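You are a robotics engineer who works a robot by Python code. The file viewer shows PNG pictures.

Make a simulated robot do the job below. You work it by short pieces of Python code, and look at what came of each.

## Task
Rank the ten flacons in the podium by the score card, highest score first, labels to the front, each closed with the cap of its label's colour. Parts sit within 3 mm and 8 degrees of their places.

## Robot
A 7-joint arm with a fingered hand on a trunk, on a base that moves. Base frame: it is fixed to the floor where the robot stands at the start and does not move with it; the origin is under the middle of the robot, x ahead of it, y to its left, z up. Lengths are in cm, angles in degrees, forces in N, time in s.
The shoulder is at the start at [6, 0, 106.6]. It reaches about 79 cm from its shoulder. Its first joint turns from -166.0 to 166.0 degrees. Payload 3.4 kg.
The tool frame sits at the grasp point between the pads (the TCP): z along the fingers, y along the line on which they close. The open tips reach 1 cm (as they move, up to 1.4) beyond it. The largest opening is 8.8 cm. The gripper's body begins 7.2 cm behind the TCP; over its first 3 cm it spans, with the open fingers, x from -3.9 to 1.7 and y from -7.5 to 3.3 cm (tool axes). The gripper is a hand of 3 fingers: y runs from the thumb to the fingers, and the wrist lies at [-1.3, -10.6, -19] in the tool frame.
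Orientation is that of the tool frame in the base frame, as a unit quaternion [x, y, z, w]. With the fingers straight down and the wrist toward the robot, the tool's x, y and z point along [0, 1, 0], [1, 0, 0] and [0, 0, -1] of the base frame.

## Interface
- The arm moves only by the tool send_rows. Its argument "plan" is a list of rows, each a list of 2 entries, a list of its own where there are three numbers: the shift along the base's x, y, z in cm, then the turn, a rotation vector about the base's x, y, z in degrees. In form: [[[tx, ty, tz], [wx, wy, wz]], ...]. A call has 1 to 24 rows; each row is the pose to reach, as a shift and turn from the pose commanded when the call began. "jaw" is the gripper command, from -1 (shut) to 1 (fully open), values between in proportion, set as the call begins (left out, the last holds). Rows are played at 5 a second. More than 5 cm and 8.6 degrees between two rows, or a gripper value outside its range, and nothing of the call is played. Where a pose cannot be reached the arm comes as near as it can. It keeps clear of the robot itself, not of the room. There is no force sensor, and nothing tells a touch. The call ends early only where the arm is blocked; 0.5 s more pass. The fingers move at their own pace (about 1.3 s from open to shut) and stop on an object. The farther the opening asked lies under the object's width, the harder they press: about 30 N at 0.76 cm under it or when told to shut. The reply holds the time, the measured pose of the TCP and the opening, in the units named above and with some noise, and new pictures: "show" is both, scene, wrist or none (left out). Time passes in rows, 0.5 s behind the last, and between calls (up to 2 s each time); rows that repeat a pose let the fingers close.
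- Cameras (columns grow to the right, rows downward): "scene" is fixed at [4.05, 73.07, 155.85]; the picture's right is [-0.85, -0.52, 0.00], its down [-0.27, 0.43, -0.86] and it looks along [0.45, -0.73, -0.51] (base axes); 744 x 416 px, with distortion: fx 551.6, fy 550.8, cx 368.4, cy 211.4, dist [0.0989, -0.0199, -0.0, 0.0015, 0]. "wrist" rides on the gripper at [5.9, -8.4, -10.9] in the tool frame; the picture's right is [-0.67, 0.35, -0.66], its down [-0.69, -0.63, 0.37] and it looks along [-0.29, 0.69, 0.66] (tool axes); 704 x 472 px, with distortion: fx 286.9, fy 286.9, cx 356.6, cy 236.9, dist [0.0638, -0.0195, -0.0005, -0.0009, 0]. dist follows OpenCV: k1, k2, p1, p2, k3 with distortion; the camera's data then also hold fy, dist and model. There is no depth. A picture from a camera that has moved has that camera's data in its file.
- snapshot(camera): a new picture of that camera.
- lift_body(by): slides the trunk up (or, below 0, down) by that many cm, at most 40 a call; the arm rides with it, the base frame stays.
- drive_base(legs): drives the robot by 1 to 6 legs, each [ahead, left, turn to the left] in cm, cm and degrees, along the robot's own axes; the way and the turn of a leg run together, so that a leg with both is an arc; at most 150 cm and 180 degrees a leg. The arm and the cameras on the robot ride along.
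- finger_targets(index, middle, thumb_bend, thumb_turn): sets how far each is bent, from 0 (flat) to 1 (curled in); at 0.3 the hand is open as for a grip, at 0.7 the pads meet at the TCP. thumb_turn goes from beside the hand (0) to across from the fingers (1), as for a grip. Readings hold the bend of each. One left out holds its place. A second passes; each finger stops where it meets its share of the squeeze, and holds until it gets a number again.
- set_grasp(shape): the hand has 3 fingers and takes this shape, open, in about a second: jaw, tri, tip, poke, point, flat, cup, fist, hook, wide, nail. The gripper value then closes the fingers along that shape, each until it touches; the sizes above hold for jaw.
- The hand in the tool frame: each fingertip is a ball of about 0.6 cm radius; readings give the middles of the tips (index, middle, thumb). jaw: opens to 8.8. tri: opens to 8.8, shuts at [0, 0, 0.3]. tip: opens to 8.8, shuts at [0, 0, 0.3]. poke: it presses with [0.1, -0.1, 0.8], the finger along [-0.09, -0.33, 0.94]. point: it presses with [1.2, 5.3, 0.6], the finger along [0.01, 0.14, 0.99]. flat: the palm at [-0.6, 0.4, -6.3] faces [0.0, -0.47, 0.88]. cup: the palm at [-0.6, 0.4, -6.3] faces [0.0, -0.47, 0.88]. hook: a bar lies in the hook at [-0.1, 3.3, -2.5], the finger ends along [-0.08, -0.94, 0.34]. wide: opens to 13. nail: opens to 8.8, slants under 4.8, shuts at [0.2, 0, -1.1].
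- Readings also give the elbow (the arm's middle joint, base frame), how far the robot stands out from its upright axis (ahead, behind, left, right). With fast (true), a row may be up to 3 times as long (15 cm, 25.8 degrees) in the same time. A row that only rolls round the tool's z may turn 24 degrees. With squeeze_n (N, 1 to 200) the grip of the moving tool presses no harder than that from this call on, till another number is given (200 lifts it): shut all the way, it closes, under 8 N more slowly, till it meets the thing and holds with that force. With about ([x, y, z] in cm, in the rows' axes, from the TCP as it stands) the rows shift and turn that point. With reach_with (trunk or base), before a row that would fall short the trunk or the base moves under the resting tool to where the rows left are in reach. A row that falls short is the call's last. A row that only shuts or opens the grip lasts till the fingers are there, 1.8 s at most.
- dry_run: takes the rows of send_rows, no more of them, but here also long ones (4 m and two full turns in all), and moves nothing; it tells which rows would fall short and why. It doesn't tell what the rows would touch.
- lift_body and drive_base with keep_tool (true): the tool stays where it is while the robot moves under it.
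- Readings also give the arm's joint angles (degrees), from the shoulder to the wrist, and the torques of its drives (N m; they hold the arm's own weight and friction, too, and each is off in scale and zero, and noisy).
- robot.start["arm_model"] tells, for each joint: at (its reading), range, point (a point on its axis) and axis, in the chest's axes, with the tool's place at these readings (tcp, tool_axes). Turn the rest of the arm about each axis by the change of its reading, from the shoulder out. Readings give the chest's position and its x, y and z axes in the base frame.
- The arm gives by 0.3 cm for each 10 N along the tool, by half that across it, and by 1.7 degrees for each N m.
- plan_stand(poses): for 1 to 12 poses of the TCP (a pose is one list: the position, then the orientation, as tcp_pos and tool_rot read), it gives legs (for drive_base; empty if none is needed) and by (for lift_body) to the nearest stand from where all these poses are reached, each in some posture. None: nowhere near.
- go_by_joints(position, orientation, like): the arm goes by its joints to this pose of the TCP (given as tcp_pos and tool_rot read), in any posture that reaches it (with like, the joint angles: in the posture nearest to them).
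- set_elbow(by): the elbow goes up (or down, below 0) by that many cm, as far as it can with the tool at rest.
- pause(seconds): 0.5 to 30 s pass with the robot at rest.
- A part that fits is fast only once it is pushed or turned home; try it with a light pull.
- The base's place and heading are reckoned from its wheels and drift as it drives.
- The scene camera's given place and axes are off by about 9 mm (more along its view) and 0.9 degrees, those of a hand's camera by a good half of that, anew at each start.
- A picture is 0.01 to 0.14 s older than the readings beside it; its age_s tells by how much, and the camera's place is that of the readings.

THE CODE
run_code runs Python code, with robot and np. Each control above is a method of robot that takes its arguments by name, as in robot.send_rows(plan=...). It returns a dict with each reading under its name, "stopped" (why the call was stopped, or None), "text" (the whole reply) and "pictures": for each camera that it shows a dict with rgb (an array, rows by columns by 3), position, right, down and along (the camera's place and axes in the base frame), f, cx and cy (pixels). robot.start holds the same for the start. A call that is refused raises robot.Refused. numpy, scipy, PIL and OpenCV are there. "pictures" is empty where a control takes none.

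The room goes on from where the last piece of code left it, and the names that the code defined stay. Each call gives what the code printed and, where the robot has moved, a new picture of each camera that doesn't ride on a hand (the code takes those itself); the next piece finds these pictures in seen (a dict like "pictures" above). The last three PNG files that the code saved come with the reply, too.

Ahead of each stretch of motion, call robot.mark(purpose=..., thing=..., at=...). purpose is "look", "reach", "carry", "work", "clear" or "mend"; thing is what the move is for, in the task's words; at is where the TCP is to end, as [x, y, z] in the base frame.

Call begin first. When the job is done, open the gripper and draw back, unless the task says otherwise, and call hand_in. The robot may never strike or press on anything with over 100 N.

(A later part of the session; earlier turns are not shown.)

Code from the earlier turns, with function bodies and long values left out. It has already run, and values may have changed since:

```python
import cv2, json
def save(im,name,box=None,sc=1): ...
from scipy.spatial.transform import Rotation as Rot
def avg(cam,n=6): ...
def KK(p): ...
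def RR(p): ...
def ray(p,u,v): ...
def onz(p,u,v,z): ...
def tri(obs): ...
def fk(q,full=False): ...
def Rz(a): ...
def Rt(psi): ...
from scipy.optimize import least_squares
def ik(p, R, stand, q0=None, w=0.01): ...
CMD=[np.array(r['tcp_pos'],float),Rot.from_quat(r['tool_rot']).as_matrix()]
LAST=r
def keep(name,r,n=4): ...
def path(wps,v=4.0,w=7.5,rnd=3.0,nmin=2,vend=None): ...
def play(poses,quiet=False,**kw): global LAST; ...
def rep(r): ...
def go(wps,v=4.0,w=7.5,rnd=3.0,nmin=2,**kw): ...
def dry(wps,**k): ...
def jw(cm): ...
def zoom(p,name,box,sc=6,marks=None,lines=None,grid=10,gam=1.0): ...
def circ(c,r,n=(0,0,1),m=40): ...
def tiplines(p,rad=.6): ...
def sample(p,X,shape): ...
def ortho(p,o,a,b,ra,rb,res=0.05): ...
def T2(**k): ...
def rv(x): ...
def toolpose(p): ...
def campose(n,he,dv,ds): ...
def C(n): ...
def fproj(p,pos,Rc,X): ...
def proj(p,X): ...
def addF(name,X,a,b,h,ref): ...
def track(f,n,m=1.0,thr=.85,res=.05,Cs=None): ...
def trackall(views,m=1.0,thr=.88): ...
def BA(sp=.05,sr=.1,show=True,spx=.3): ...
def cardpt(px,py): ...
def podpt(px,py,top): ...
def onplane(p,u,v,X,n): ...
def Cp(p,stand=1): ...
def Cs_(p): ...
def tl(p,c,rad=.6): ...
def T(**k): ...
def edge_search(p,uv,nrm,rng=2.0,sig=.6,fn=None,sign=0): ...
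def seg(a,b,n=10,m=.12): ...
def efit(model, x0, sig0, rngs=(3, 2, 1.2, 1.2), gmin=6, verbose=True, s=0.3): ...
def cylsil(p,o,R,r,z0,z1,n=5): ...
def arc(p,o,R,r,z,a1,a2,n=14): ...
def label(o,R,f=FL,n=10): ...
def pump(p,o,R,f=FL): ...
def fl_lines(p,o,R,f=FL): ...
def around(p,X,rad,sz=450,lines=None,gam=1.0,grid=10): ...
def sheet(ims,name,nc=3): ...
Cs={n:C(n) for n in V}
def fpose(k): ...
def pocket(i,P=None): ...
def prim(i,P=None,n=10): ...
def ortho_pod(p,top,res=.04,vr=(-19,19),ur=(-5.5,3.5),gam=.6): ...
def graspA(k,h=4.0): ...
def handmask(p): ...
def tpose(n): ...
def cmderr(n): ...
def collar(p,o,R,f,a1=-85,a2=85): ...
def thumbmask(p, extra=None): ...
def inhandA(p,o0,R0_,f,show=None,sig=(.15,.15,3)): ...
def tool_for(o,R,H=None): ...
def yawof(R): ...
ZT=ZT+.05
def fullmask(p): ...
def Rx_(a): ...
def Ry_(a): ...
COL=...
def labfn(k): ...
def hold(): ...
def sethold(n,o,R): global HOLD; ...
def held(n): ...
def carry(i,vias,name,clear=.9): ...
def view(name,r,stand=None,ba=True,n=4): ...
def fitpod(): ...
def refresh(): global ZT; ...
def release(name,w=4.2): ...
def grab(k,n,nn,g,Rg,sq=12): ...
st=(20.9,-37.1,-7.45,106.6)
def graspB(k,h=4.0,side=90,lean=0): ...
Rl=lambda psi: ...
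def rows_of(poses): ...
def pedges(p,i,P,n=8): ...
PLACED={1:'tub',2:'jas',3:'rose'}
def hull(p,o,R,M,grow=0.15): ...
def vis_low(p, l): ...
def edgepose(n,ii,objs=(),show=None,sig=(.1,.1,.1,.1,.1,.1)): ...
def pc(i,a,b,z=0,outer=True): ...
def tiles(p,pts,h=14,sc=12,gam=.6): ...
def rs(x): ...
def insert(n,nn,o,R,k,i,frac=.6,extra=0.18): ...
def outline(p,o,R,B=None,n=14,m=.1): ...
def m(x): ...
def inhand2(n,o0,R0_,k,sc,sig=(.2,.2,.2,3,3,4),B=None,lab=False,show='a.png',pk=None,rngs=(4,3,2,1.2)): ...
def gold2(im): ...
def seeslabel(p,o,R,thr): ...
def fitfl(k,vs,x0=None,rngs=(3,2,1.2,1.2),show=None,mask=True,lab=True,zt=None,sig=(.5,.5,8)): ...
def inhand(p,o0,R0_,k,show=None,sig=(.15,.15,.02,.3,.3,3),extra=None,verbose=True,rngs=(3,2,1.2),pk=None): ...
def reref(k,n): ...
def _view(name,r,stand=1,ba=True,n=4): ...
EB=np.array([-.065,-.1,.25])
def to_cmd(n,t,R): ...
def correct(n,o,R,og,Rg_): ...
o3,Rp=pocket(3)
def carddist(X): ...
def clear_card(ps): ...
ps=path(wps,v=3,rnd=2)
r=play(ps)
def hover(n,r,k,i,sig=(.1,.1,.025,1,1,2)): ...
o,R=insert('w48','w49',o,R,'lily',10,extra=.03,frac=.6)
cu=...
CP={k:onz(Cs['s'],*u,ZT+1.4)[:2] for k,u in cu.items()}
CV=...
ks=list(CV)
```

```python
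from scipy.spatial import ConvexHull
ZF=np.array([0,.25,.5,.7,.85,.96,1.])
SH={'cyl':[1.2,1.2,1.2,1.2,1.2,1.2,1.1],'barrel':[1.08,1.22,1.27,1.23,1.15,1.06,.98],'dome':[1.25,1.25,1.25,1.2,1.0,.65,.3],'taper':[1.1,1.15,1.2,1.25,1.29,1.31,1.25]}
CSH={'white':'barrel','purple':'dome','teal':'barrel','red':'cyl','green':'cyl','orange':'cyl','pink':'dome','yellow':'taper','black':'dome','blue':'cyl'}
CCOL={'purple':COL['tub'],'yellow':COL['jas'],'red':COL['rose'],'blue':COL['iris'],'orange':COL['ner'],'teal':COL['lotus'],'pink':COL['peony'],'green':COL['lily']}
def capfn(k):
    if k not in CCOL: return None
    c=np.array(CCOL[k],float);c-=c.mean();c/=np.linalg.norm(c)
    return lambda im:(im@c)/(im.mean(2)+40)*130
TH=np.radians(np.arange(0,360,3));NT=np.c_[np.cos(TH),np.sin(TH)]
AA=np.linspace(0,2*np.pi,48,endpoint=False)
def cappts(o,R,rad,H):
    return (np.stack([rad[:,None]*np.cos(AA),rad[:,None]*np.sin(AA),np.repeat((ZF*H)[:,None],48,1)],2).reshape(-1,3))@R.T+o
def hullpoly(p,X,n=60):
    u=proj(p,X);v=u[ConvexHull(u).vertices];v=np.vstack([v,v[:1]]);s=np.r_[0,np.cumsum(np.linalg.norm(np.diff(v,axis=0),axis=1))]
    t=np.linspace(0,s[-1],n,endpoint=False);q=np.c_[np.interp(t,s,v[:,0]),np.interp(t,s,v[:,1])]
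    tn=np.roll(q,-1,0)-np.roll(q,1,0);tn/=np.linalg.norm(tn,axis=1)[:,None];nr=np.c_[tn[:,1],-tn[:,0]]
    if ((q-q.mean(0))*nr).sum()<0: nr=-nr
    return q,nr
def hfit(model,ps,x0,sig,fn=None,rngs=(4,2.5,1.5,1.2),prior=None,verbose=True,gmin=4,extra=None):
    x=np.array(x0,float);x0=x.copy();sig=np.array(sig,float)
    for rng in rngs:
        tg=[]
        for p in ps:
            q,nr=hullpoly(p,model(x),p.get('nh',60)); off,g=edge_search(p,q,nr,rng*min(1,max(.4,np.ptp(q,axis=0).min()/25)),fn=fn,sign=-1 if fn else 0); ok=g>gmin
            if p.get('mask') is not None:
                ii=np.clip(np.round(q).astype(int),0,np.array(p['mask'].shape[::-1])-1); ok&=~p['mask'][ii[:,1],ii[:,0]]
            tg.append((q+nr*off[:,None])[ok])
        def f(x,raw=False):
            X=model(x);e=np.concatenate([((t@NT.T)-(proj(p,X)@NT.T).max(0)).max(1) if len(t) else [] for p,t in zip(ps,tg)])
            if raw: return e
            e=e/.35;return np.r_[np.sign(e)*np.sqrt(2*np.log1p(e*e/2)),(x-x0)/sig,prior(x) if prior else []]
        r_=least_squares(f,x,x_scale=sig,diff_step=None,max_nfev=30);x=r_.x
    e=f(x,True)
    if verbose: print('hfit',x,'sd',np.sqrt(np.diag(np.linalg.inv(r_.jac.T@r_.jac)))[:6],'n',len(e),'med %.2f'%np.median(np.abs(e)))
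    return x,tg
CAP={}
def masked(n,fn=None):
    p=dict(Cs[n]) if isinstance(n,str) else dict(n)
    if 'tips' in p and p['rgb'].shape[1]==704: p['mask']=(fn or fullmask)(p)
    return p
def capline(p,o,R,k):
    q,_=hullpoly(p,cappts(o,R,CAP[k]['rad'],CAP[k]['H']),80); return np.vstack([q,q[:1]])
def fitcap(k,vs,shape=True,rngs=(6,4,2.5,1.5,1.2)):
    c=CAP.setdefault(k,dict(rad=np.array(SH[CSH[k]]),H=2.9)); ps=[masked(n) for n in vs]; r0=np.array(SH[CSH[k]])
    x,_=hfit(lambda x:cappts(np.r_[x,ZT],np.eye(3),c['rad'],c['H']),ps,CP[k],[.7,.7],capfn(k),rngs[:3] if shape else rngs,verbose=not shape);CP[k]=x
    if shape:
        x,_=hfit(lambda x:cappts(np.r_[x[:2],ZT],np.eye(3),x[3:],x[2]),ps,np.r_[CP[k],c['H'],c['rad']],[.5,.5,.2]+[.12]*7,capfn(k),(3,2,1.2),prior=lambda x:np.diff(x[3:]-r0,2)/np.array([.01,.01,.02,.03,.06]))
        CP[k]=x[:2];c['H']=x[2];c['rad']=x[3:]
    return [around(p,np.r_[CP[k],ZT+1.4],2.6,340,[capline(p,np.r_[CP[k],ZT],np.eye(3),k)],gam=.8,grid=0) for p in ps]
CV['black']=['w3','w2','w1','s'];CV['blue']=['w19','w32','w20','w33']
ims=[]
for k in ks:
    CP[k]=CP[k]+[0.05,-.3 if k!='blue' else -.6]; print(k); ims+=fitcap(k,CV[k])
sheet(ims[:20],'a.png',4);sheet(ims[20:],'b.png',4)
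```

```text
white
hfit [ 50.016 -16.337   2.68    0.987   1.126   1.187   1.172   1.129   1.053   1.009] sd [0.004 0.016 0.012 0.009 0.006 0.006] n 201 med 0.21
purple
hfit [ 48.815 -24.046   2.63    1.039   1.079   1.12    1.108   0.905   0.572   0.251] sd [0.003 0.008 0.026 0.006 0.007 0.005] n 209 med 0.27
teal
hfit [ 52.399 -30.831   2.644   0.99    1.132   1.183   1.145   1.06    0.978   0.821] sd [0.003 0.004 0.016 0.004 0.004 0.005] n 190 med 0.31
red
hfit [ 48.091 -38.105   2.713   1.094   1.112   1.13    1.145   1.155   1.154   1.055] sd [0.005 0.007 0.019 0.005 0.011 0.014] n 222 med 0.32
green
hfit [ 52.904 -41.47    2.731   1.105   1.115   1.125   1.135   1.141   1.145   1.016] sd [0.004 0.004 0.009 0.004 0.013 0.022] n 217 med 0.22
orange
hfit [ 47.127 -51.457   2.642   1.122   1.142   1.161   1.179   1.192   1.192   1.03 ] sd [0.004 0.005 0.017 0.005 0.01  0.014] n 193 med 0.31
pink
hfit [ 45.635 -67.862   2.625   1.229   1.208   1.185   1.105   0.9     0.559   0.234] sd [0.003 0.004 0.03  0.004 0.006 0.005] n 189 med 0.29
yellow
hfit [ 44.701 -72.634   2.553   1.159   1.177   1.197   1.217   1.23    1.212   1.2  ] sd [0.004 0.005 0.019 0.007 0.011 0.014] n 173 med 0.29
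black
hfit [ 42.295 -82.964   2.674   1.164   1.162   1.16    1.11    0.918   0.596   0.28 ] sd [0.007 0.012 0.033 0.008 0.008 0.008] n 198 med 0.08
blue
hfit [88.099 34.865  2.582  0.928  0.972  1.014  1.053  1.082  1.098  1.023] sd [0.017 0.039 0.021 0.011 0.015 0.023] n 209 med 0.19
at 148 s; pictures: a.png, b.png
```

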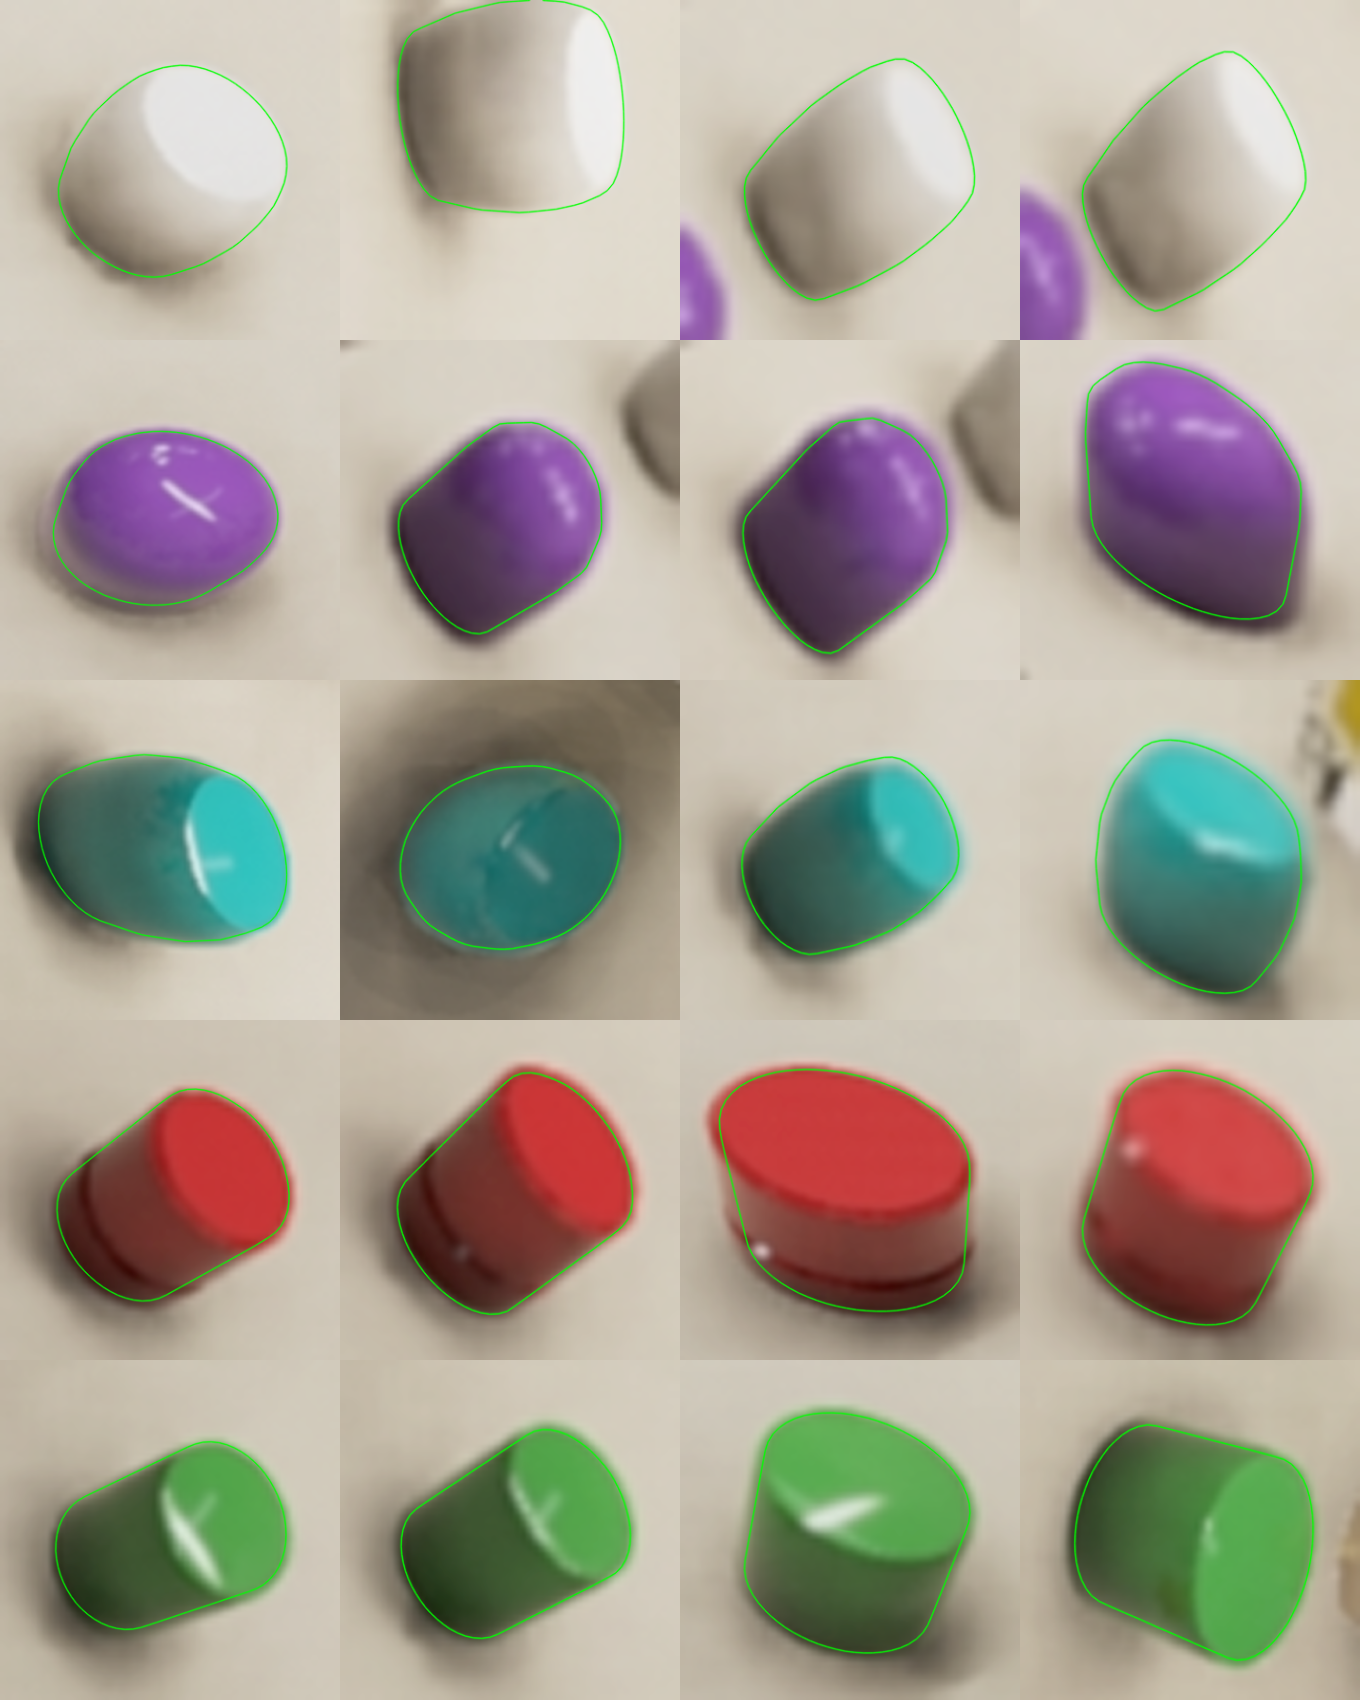

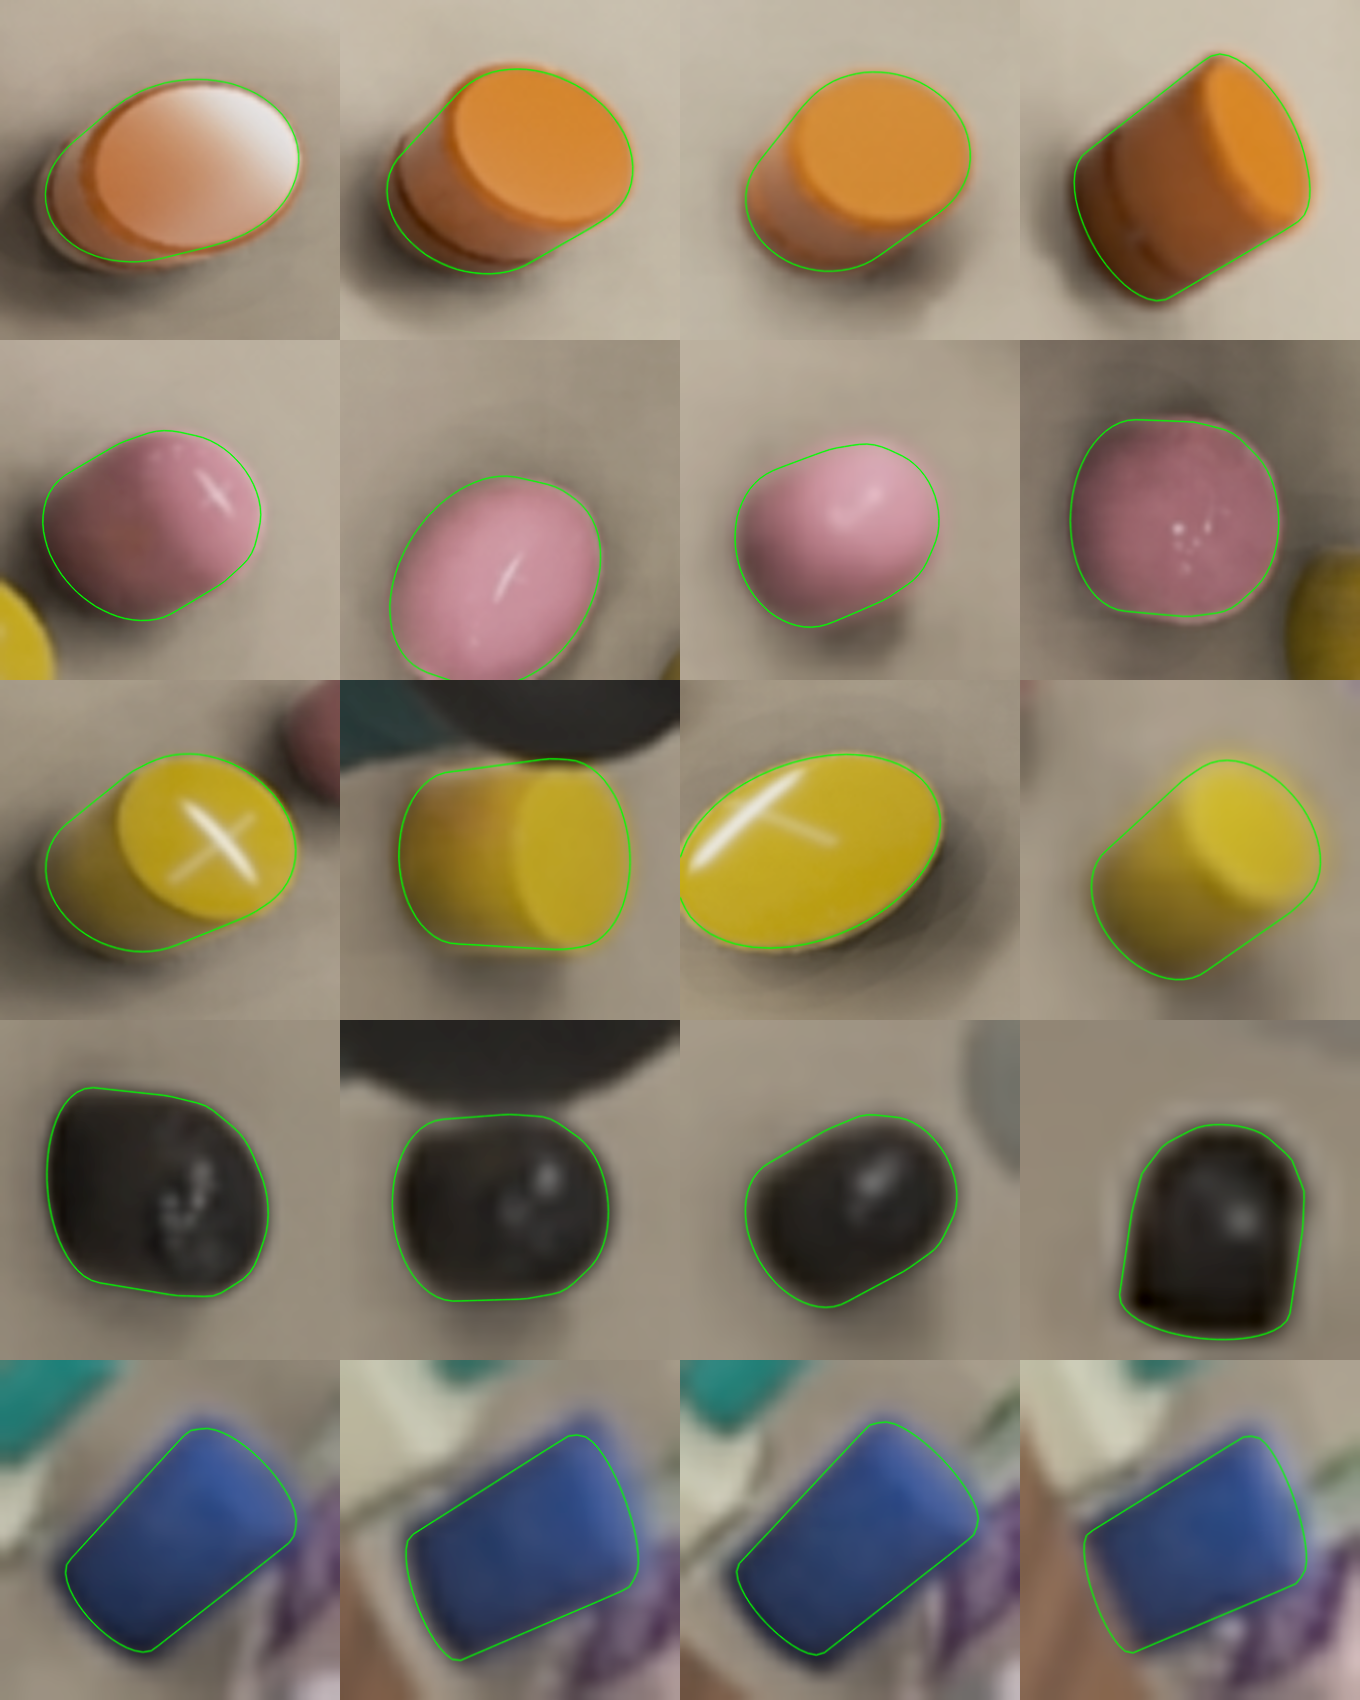

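```python
S=Cs_(avg('scene',6))
from PIL import Image
Image.fromarray(cv2.resize(np.clip(S['rgb'],0,255).astype(np.uint8),None,fx=2,fy=2,interpolation=cv2.INTER_CUBIC)).save('s.png')
Image.fromarray(cv2.resize(np.clip(Cs['w49']['rgb'],0,255).astype(np.uint8),None,fx=2,fy=2,interpolation=cv2.INTER_CUBIC)).save('w.png')
```

```text
at 148 s; pictures: s.png, w.png
```

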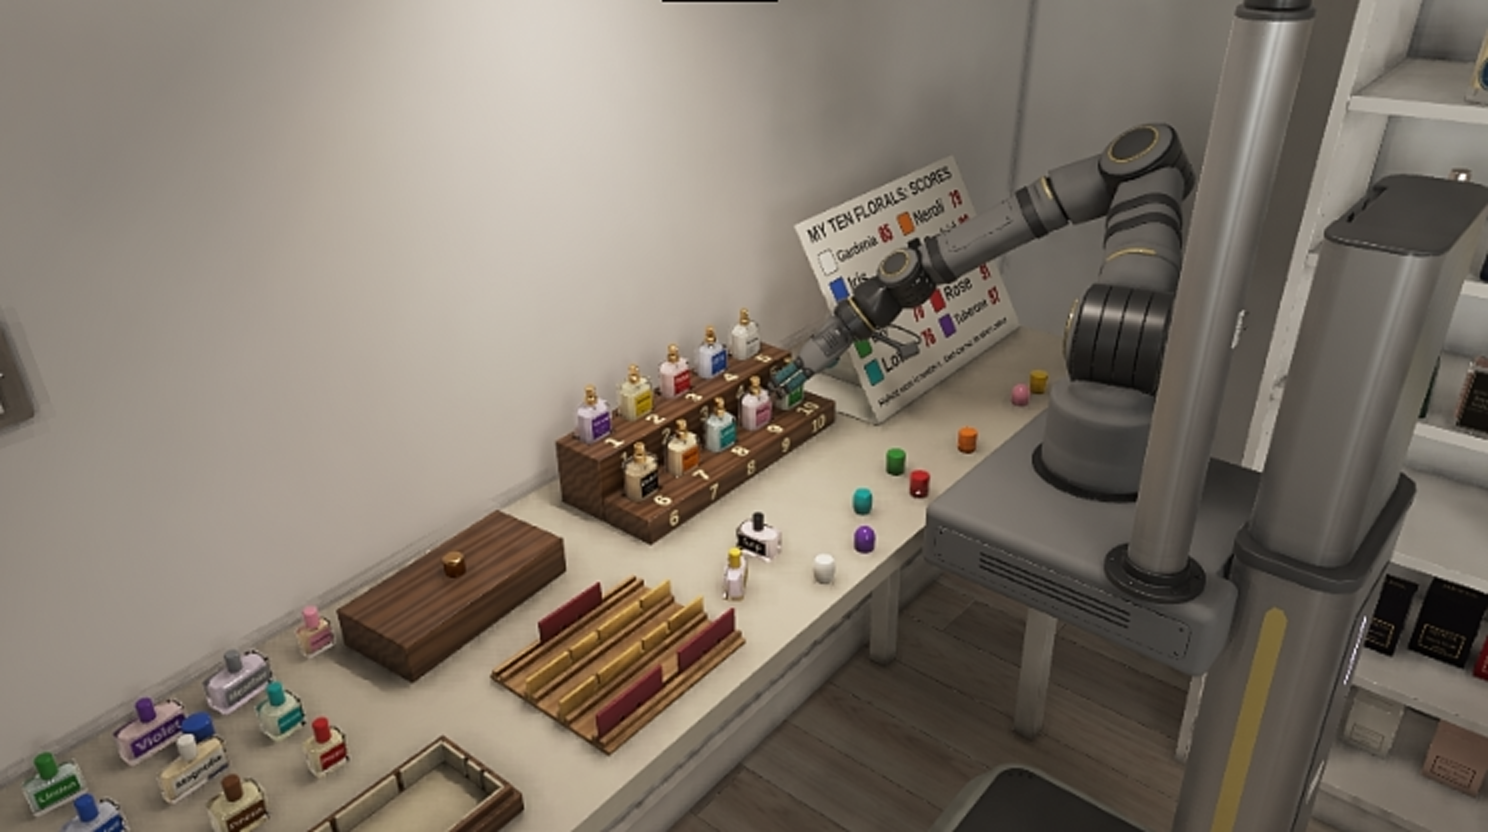

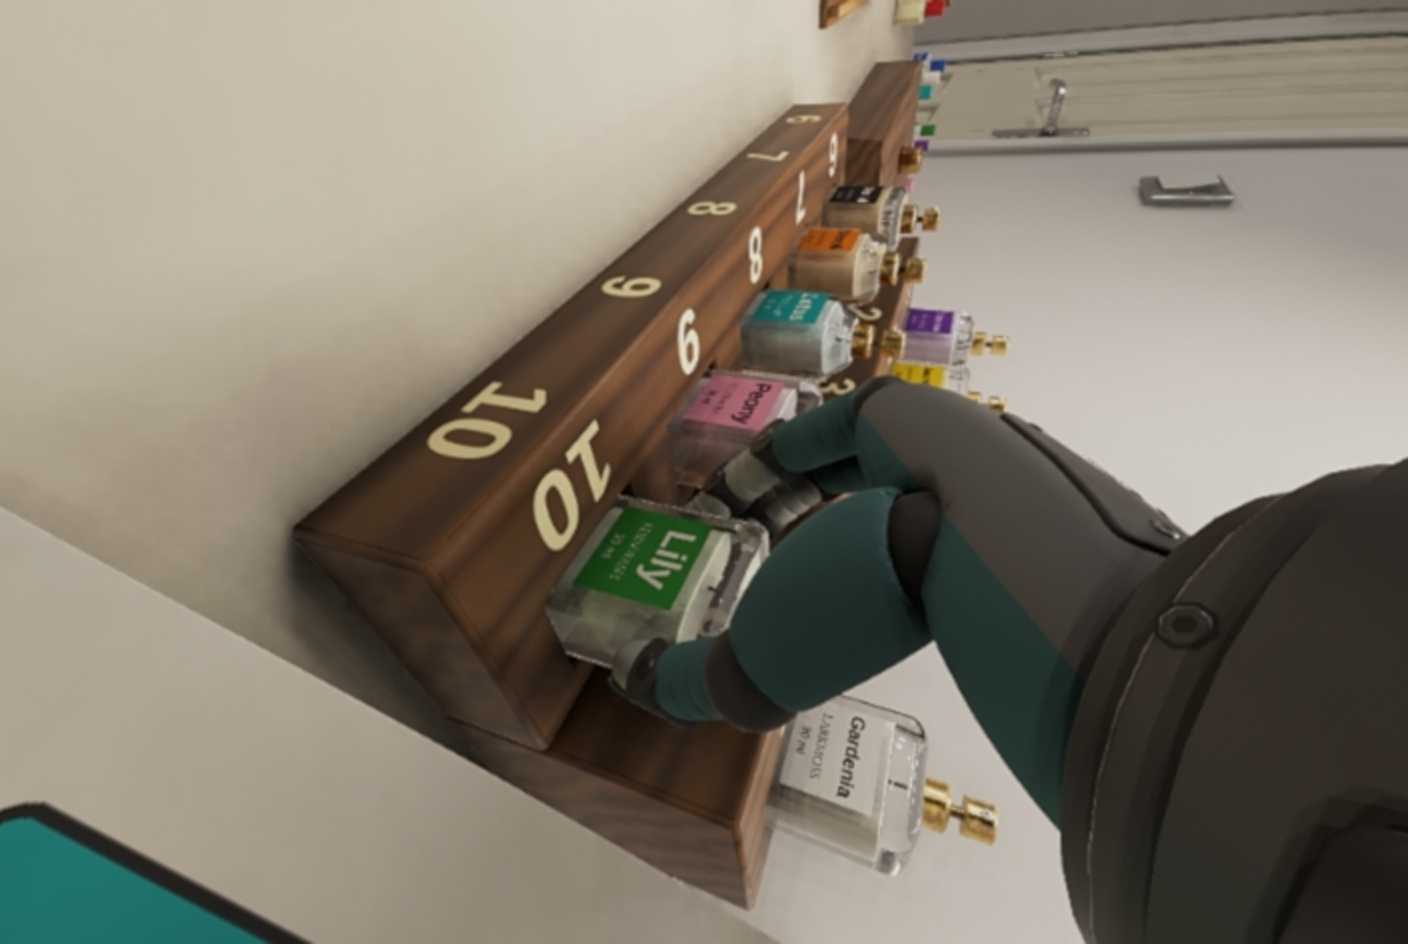

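```python
CAPOF={1:'purple',2:'yellow',3:'red',4:'blue',5:'white',6:'black',7:'orange',8:'teal',9:'pink',10:'green'}
q0=np.array(LAST['joint angles'])
sh=np.array([26.9,-37.9,106.6])
def chk(p,psi,q0=q0):
    R=Rt(psi); w=p+R@[-1.3,-10.6,-19]; q,e=ik(p,R,st,q0)
    return 'psi %4d d %.1f e %.2f card %.1f q %s'%(psi,np.linalg.norm(w-sh),e,clear_card([(p,R)]),q.round(0))
for k in ['green','red','teal','orange','purple','white','pink','yellow','black']:
    print(k)
    for psi in (-60,-30,0,30,45,60,75,90): 
        p=np.r_[CP[k],ZT+1.7]; w=p+Rt(psi)@[-1.3,-10.6,-19]
        if np.linalg.norm(w-sh)>20.5: print('   ',chk(p,psi))
for i in (1,5,6,10):
    print(i)
    for psi in (-30,0,30,45,60): print('   ',chk(pocket(i)[0]+[0,0,-1.44+5.6+1.7],psi))
```

```text
green
    psi  -60 d 21.0 e 2.66 card 7.8 q [ 36.  37.  55. 145.  83. -64. -27.]
    psi   30 d 20.9 e 2.74 card 10.7 q [  72.   32.   48.  145.   83.   12. -151.]
    psi   45 d 23.5 e 0.58 card 11.1 q [  86.   40.   59.  145.   19.   11. -106.]
    psi   60 d 26.3 e 0.00 card 10.6 q [  83.   41.   58.  140.    7.   21. -105.]
    psi   75 d 28.9 e 0.00 card 9.9 q [  78.   44.   56.  134.   -1.   32. -108.]
    psi   90 d 31.3 e 0.00 card 9.3 q [  73.   46.   56.  129.   -7.   41. -112.]
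red
    psi   60 d 20.6 e 2.97 card 16.4 q [114. 114.  75. 145. -91.  73. -38.]
    psi   75 d 23.2 e 0.86 card 15.6 q [ 89.  48.  64. 145. -17.  27. -95.]
    psi   90 d 25.6 e 0.00 card 14.5 q [  79.   42.   59.  142.   -5.   34. -114.]
teal
    psi  -60 d 25.3 e 0.00 card 16.8 q [ 22.  53.  67. 142.  88. -83. -14.]
    psi   60 d 22.3 e 1.65 card 17.9 q [  53.   33.   51.  145.   65.   12. -140.]
    psi   75 d 24.9 e 0.00 card 16.3 q [  63.   41.   60.  143.    9.   15. -101.]
    psi   90 d 27.6 e 0.00 card 14.2 q [  59.   44.   58.  137.   -0.   26. -103.]
orange
    psi   30 d 23.9 e 0.29 card 8.9 q [ 114.   39.   59.  145.   12.   18. -109.]
    psi   45 d 26.5 e 0.00 card 9.5 q [ 108.   40.   56.  140.    6.   28. -113.]
    psi   60 d 29.0 e 0.00 card 10.2 q [ 102.   42.   54.  134.   -0.   38. -117.]
    psi   75 d 31.1 e 0.00 card 11.0 q [  96.   44.   53.  129.   -6.   46. -122.]
    psi   90 d 32.9 e 0.00 card 11.8 q [  90.   46.   52.  125.  -12.   54. -127.]
purple
    psi  -60 d 27.8 e 0.00 card 24.3 q [  3.  54.  65. 137.  98. -86.  -4.]
    psi  -30 d 22.5 e 1.41 card 24.9 q [  1.  44.  62. 145.  85. -73. -21.]
    psi   75 d 21.5 e 2.29 card 22.6 q [  71.  104.   76.  145. -101.   58.  -10.]
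    psi   90 d 24.1 e 0.10 card 20.8 q [  48.   41.   61.  145.    8.   13. -100.]
white
    psi  -60 d 34.9 e 0.00 card 31.1 q [-11.  63.  65. 120. 100. -93.  -6.]
    psi  -30 d 29.5 e 0.00 card 31.9 q [ -3.  65.  70. 133.  80. -92. -24.]
    psi    0 d 24.5 e 0.00 card 33.4 q [ 13.  74.  74. 144.  56. -90. -51.]
    psi   30 d 21.8 e 2.12 card 33.3 q [ 22.  63.  71. 145.  50. -60. -77.]
    psi   45 d 21.9 e 2.04 card 31.7 q [ 31.  68.  72. 145.  48. -49. -99.]
    psi   60 d 23.0 e 1.05 card 29.4 q [  37.   64.   71.  145.   52.  -33. -116.]
    psi   75 d 24.9 e 0.00 card 27.4 q [ 29.  43.  61. 143.  34.  -7. -99.]
    psi   90 d 27.4 e 0.00 card 26.0 q [ 26.  42.  57. 138.  17.   7. -94.]
pink
    psi  -60 d 25.4 e 0.00 card 9.3 q [118.  47.  63. 142.  44. -37. -73.]
    psi  -30 d 27.9 e 0.00 card 8.2 q [120.  42.  57. 137.  32.  -8. -90.]
    psi    0 d 32.8 e 0.00 card 7.8 q [ 114.   43.   49.  125.   18.   19. -100.]
    psi   30 d 38.2 e 0.00 card 8.3 q [ 107.   49.   46.  111.    4.   42. -110.]
    psi   45 d 40.7 e 0.00 card 8.9 q [ 103.   52.   45.  104.   -2.   53. -116.]
    psi   60 d 42.8 e 0.00 card 9.5 q [  98.   55.   45.   98.   -8.   62. -122.]
    psi   75 d 44.4 e 0.00 card 10.3 q [  93.   57.   45.   93.  -13.   71. -130.]
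    psi   90 d 45.6 e 0.00 card 11.2 q [  88.   59.   44.   89.  -18.   77. -138.]
yellow
    psi  -60 d 29.1 e 0.00 card 9.6 q [115.  45.  57. 134.  47. -28. -77.]
    psi  -30 d 32.1 e 0.00 card 8.5 q [114.  42.  49. 127.  32.   1. -90.]
    psi    0 d 37.2 e 0.00 card 8.1 q [111.  47.  44. 114.  15.  26. -98.]
    psi   30 d 42.6 e 0.00 card 8.6 q [ 105.   54.   44.   99.    1.   50. -109.]
    psi   45 d 45.0 e 0.00 card 9.1 q [ 101.   58.   44.   91.   -5.   61. -116.]
    psi   60 d 47.0 e 0.00 card 9.8 q [  96.   61.   44.   85.  -10.   70. -124.]
    psi   75 d 48.5 e 0.00 card 10.6 q [  91.   63.   43.   79.  -15.   79. -133.]
    psi   90 d 49.5 e 0.00 card 11.5 q [  86.   65.   42.   75.  -20.   85. -142.]
black
    psi  -60 d 38.1 e 0.00 card 10.5 q [ 96.  42.  31. 111.  55.  -6. -82.]
    psi  -30 d 41.7 e 0.00 card 9.4 q [103.  48.  34. 101.  23.  17. -81.]
    psi    0 d 47.0 e 0.00 card 9.1 q [104.  59.  39.  85.   6.  43. -93.]
    psi   30 d 52.3 e 0.00 card 9.6 q [  98.   70.   43.   63.   -6.   69. -109.]
    psi   45 d 54.5 e 0.00 card 10.1 q [  92.   75.   43.   51.  -11.   82. -119.]
    psi   60 d 56.3 e 0.00 card 10.8 q [  85.   81.   44.   37.  -17.   95. -130.]
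    psi   75 d 57.6 e 0.09 card 11.6 q [  74.   90.   44.   14.  -25.  110. -145.]
    psi   90 d 58.4 e 0.72 card 12.5 q [  70.   89.   32.   14.  -20.  113. -159.]
1
    psi  -30 d 53.0 e 0.00 card 33.4 q [ -3.  80.  89.  60.  63. -90. -96.]
    psi    0 d 50.0 e 0.00 card 30.7 q [  10.   75.   86.   74.   73.  -70. -119.]
    psi   30 d 50.2 e 0.00 card 25.6 q [-10.  44.  22.  73. -12.  30.  -8.]
    psi   45 d 51.5 e 0.00 card 23.8 q [ -1.  50.  35.  67. -10.  36. -28.]
    psi   60 d 53.5 e 0.00 card 22.7 q [  2.  58.  45.  58. -12.  47. -45.]
5
    psi  -30 d 43.3 e 0.00 card 4.9 q [  52.   63.   82.   97.   80.  -66. -106.]
    psi    0 d 43.4 e 0.00 card 2.3 q [ 20.  28.  17.  96.   2.  20. -16.]
    psi   30 d 46.8 e 0.00 card -0.7 q [ 42.  42.  43.  86.   1.  36. -51.]
    psi   45 d 49.3 e 0.00 card -1.4 q [ 44.  50.  49.  77.  -3.  48. -64.]
    psi   60 d 52.0 e 0.00 card -0.7 q [ 41.  57.  52.  65.  -7.  62. -75.]
6
    psi  -30 d 46.4 e 0.00 card 33.1 q [  5.  76.  80.  87.  69. -90. -76.]
    psi    0 d 42.9 e 0.00 card 31.6 q [ 16.  70.  78.  98.  71. -67. -98.]
    psi   30 d 42.7 e 0.00 card 26.6 q [  25.   72.   80.   99.   80.  -49. -135.]
    psi   45 d 43.9 e 0.00 card 24.3 q [ -4.  38.  26.  95.   7.  17. -38.]
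    psi   60 d 45.8 e 0.00 card 22.6 q [  6.  46.  40.  89.   0.  27. -50.]
10
    psi  -30 d 34.9 e 0.00 card 3.5 q [ 62.  54.  76. 120.  75. -56. -88.]
    psi    0 d 35.1 e 0.00 card 3.5 q [ 25.  21.  19. 119.  33.   6. -48.]
    psi   30 d 38.7 e 0.00 card 1.7 q [ 53.  35.  46. 110.  14.  22. -67.]
    psi   45 d 41.2 e 0.00 card 0.8 q [ 56.  42.  51. 103.   6.  33. -75.]
    psi   60 d 44.0 e 0.00 card -0.5 q [ 55.  49.  53.  95.  -1.  45. -83.]
at 148 s; pictures: none, as the robot has not moved
```

```python
GZ=1.65  # TCP height over the cap's foot
p0=CMD[0].copy();R0_=CMD[1].copy()
Rg=Rt(62)
hov=np.r_[CP['green'],ZT+GZ+3.3]-EB*[1,1,0]
wps=[(p0-R0_[:,2]*5.0+[0,0,1.5],None),(np.r_[hov[:2]+[4,-1],91],Rt(66)@Ry_(-8)),(hov,Rg)]
ps=path(wps)
print(len(ps),[round(clear_card([x]),1) for x in ps])
dry(wps)
print(fl:=pocket(10))
```

```text
10 [np.float64(2.5), np.float64(3.3), np.float64(4.1), np.float64(5.4), np.float64(6.9), np.float64(8.7), np.float64(10.3), np.float64(11.2), np.float64(11.5), np.float64(11.7)]
every row is in reach
fingertips at the last pose, as now bent (base frame): [[53.7, -39.1, 84.9], [55.0, -39.8, 84.9], [51.8, -43.6, 85.0]]
(array([ 71.415, -45.502,  83.641]), array([[ 0.992,  0.129,  0.   ],
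       [-0.129,  0.992, -0.   ],
       [-0.   ,  0.   ,  1.   ]]))
at 148 s; pictures: scene
```

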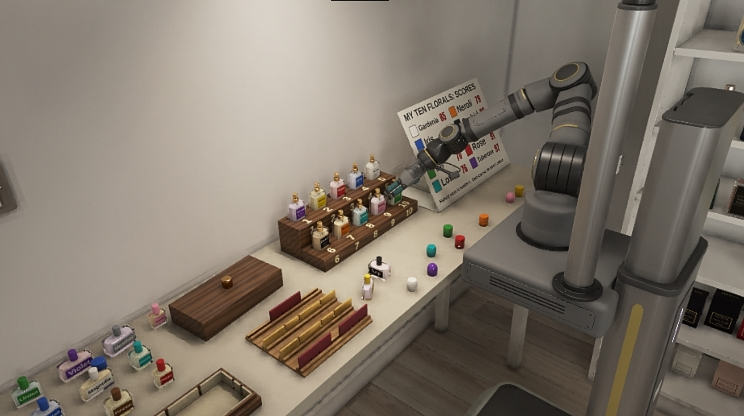

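```python
release('Lily flacon',5.2)
robot.mark(purpose='reach',thing='green cap',at=np.r_[CP['green'],ZT+GZ].round(1).tolist())
r=go(wps)
p=view('w50',r)
k='green'
ims=[around(p,np.r_[CP[k],ZT+1.4],3.2,500,[capline(p,np.r_[CP[k],ZT],np.eye(3),k)],gam=.8,grid=0)]
sheet(ims,'a.png'); save(p['rgb'],'w.png',sc=2)
print(cmderr('w50'))
```

```text
t 151.8 tcp [52.83, -41.21, 85.17] err [-0.139  0.16   0.109] rerr [-0.25  -0.056  0.122] w 5.17 q [89.9, 36.2, 67.5, 140.6, 7.8, 27.8, -102.5] 
   tips [[0.48, 3.24, 0.29], [-0.85, 3.06, 0.27], [-0.02, -3.3, 0.21]] tq [-0.38, -4.94, 2.73, -2.1, 0.16, 0.05, 0.01] chestz 106.61
he [ 0.225 -0.284 -1.079  0.395 -0.126  0.376] +- [0.02  0.018 0.049 0.037 0.037 0.032] stand {0: array([-0.092, -0.158,  0.18 ]), 2: array([-0.057, -0.027, -0.018])} cost 101.26666203018506
tips [[1.2, 0.5], [-2.2, -0.5], [-2.5, 1.1], [-0.5, 0.1], [-0.7, 0.8], [2.3, -1.0]]
w50 6 [ 0.08  -0.004  0.038 -0.057 -0.043 -0.07 ]
ZT 80.128 pod 81.051 -31.861 -7.43
(array([-0.108, -0.039,  0.231]), array([-0.204, -0.013, -0.055]))
at 152 s; pictures: scene, a.png, w.png
```

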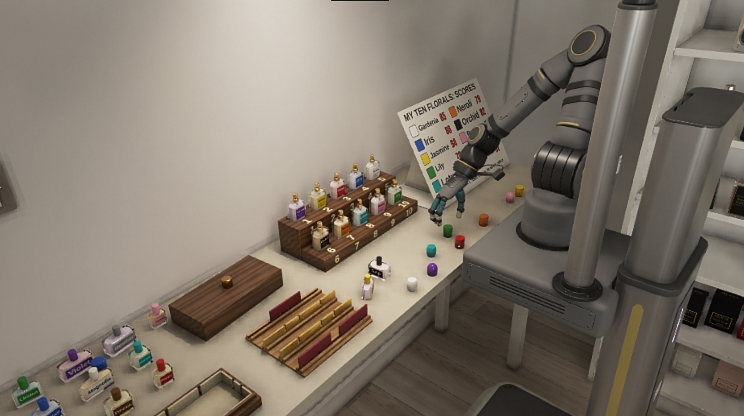

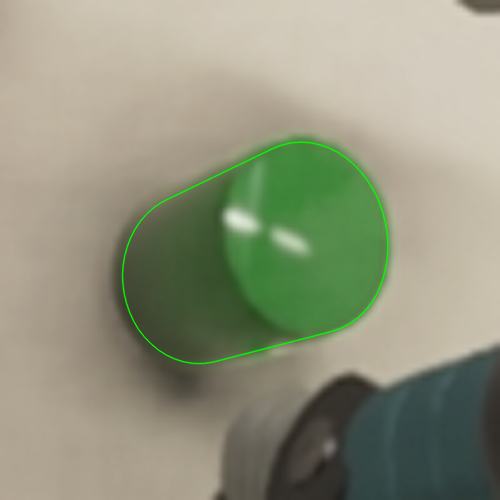

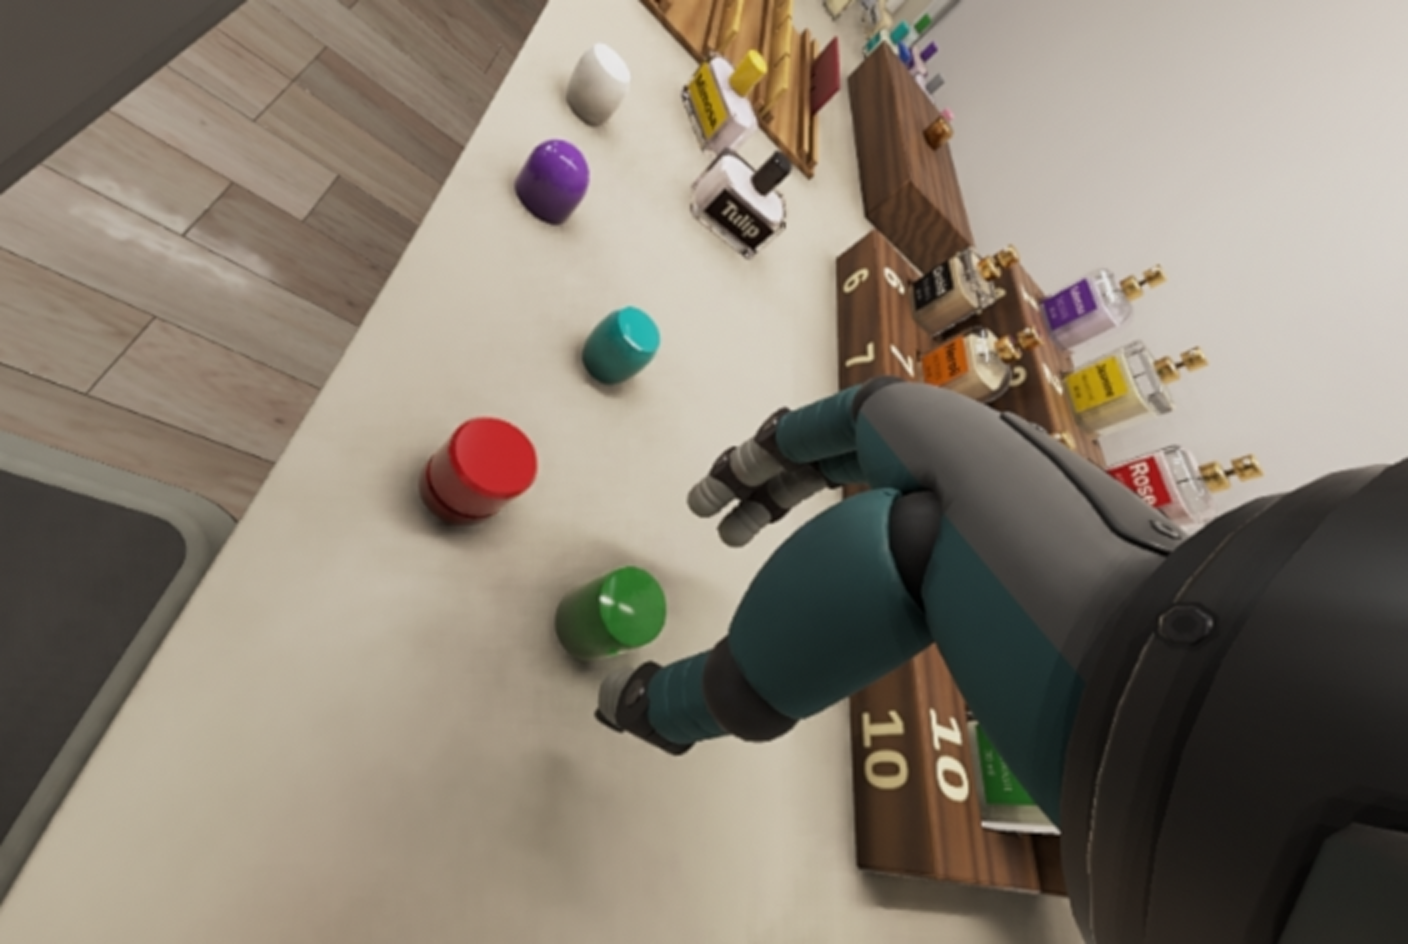

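```python
import copy
CAP0=copy.deepcopy(CAP);CP0=copy.deepcopy(CP)
p=Cs['w50']
ims=[]
for k in ['green','red','teal','purple','white']:
    ims.append(around(p,np.r_[CP[k],ZT+1.4],2.4,460,[capline(p,np.r_[CP[k],ZT],np.eye(3),k)],gam=.8,grid=0))
sheet(ims,'a.png')
x,_=hfit(lambda x:cappts(np.r_[x[:2],ZT],np.eye(3),np.array([1,1,1,1,1,1,.93])*x[2],x[3]),[masked('w50'),masked('w30'),masked('w42')],np.r_[CP['green'],1.18,2.7],[.3,.3,.1,.1],None,(2,1.5,1.2))
x,_=hfit(lambda x:cappts(np.r_[x[:2],ZT],np.eye(3),np.array([1,1,1,1,1,1,.93])*x[2],x[3]),[masked('w50')],np.r_[CP['green'],1.18,2.7],[.3,.3,.1,.1],None,(2,1.5,1.2))
print(ZF)
```

```text
hfit [ 52.899 -41.48    1.195   2.741] sd [0.005 0.006 0.004 0.012] n 174 med 0.31
hfit [ 52.821 -41.487   1.165   2.883] sd [0.01  0.006 0.006 0.024] n 58 med 0.14
[0.   0.25 0.5  0.7  0.85 0.96 1.  ]
at 152 s; pictures: a.png
```

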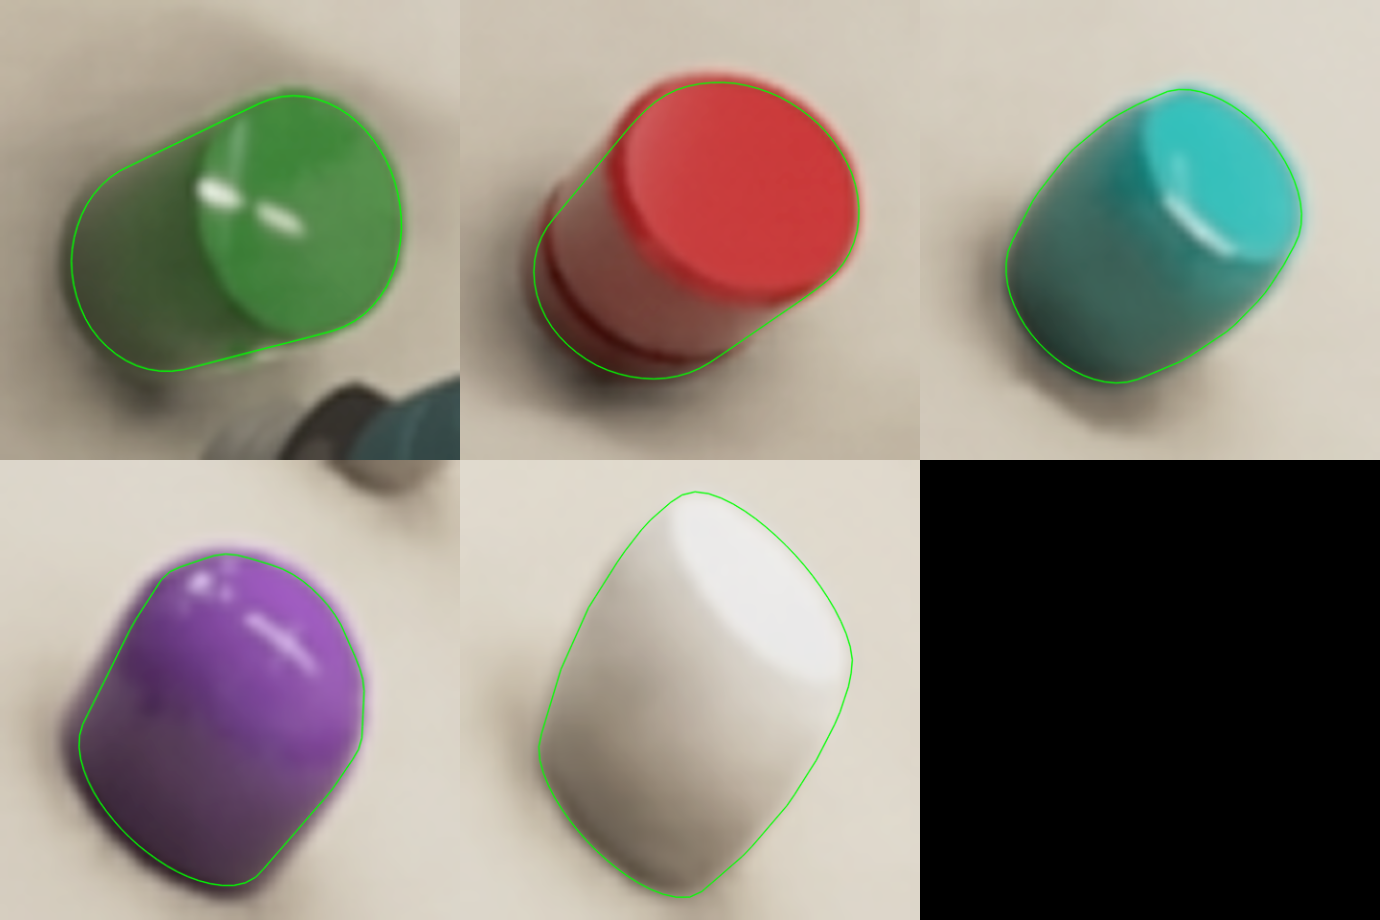

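```python
CP['green']=np.array([52.88,-41.48]);CAP['green']=dict(rad=np.array([1,1,1,1,1,1,.93])*1.19,H=2.76)
OFF=np.array([-.15,-.08,0])
def gripcap(k,n,R,gz=1.7,sq=25):
    t=np.r_[CP[k],ZT+gz]-R@OFF
    c,Rc=to_cmd(n,t,R)
    go([(c,Rc)],v=2.2,jaw=jw(4.0),quiet=True)
    return play(hold(),jaw=-1,squeeze_n=sq)
r=gripcap('green','w50',Rt(62))
p=view('w51',r);k='green'
print(cmderr('w51'))
sheet([around(p,np.r_[CP[k],ZT+1.4],3.2,700,[capline(p,np.r_[CP[k],ZT],np.eye(3),k)],gam=.8,grid=0),around(p,np.r_[CP[k],ZT+1.4],3.2,700,gam=.8,grid=0)],'a.png',2)
```

```text
t 154.4 tcp [52.81, -41.32, 81.74] err [-0.051 -0.066  0.157] rerr [-0.443  0.027  0.1  ] w 1.55 q [82.6, 42.2, 58.1, 139.7, 3.8, 21.9, -103.6] 
   tips [[1.11, 0.79, 0.22], [-1.02, 1.57, 0.42], [0.02, -1.41, 0.17]] tq [-0.15, -5.54, 3.01, -1.68, 0.18, 0.14, 0.03] chestz 106.6
he [ 0.226 -0.284 -1.078  0.393 -0.127  0.375] +- [0.02  0.018 0.048 0.037 0.037 0.032] stand {0: array([-0.093, -0.159,  0.181]), 2: array([-0.058, -0.027, -0.018])} cost 101.40937333698616
tips [[1.2, 0.5], [-2.2, -0.5], [-2.5, 1.1], [-0.5, 0.1], [-0.7, 0.8], [2.3, -1.0]]
w51 3 [-0.001  0.006  0.01   0.017 -0.009  0.008]
ZT 80.127 pod 81.052 -31.861 -7.43
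(array([-0.193, -0.161,  0.194]), array([-0.319, -0.001, -0.036]))
at 154 s; pictures: scene, a.png
```

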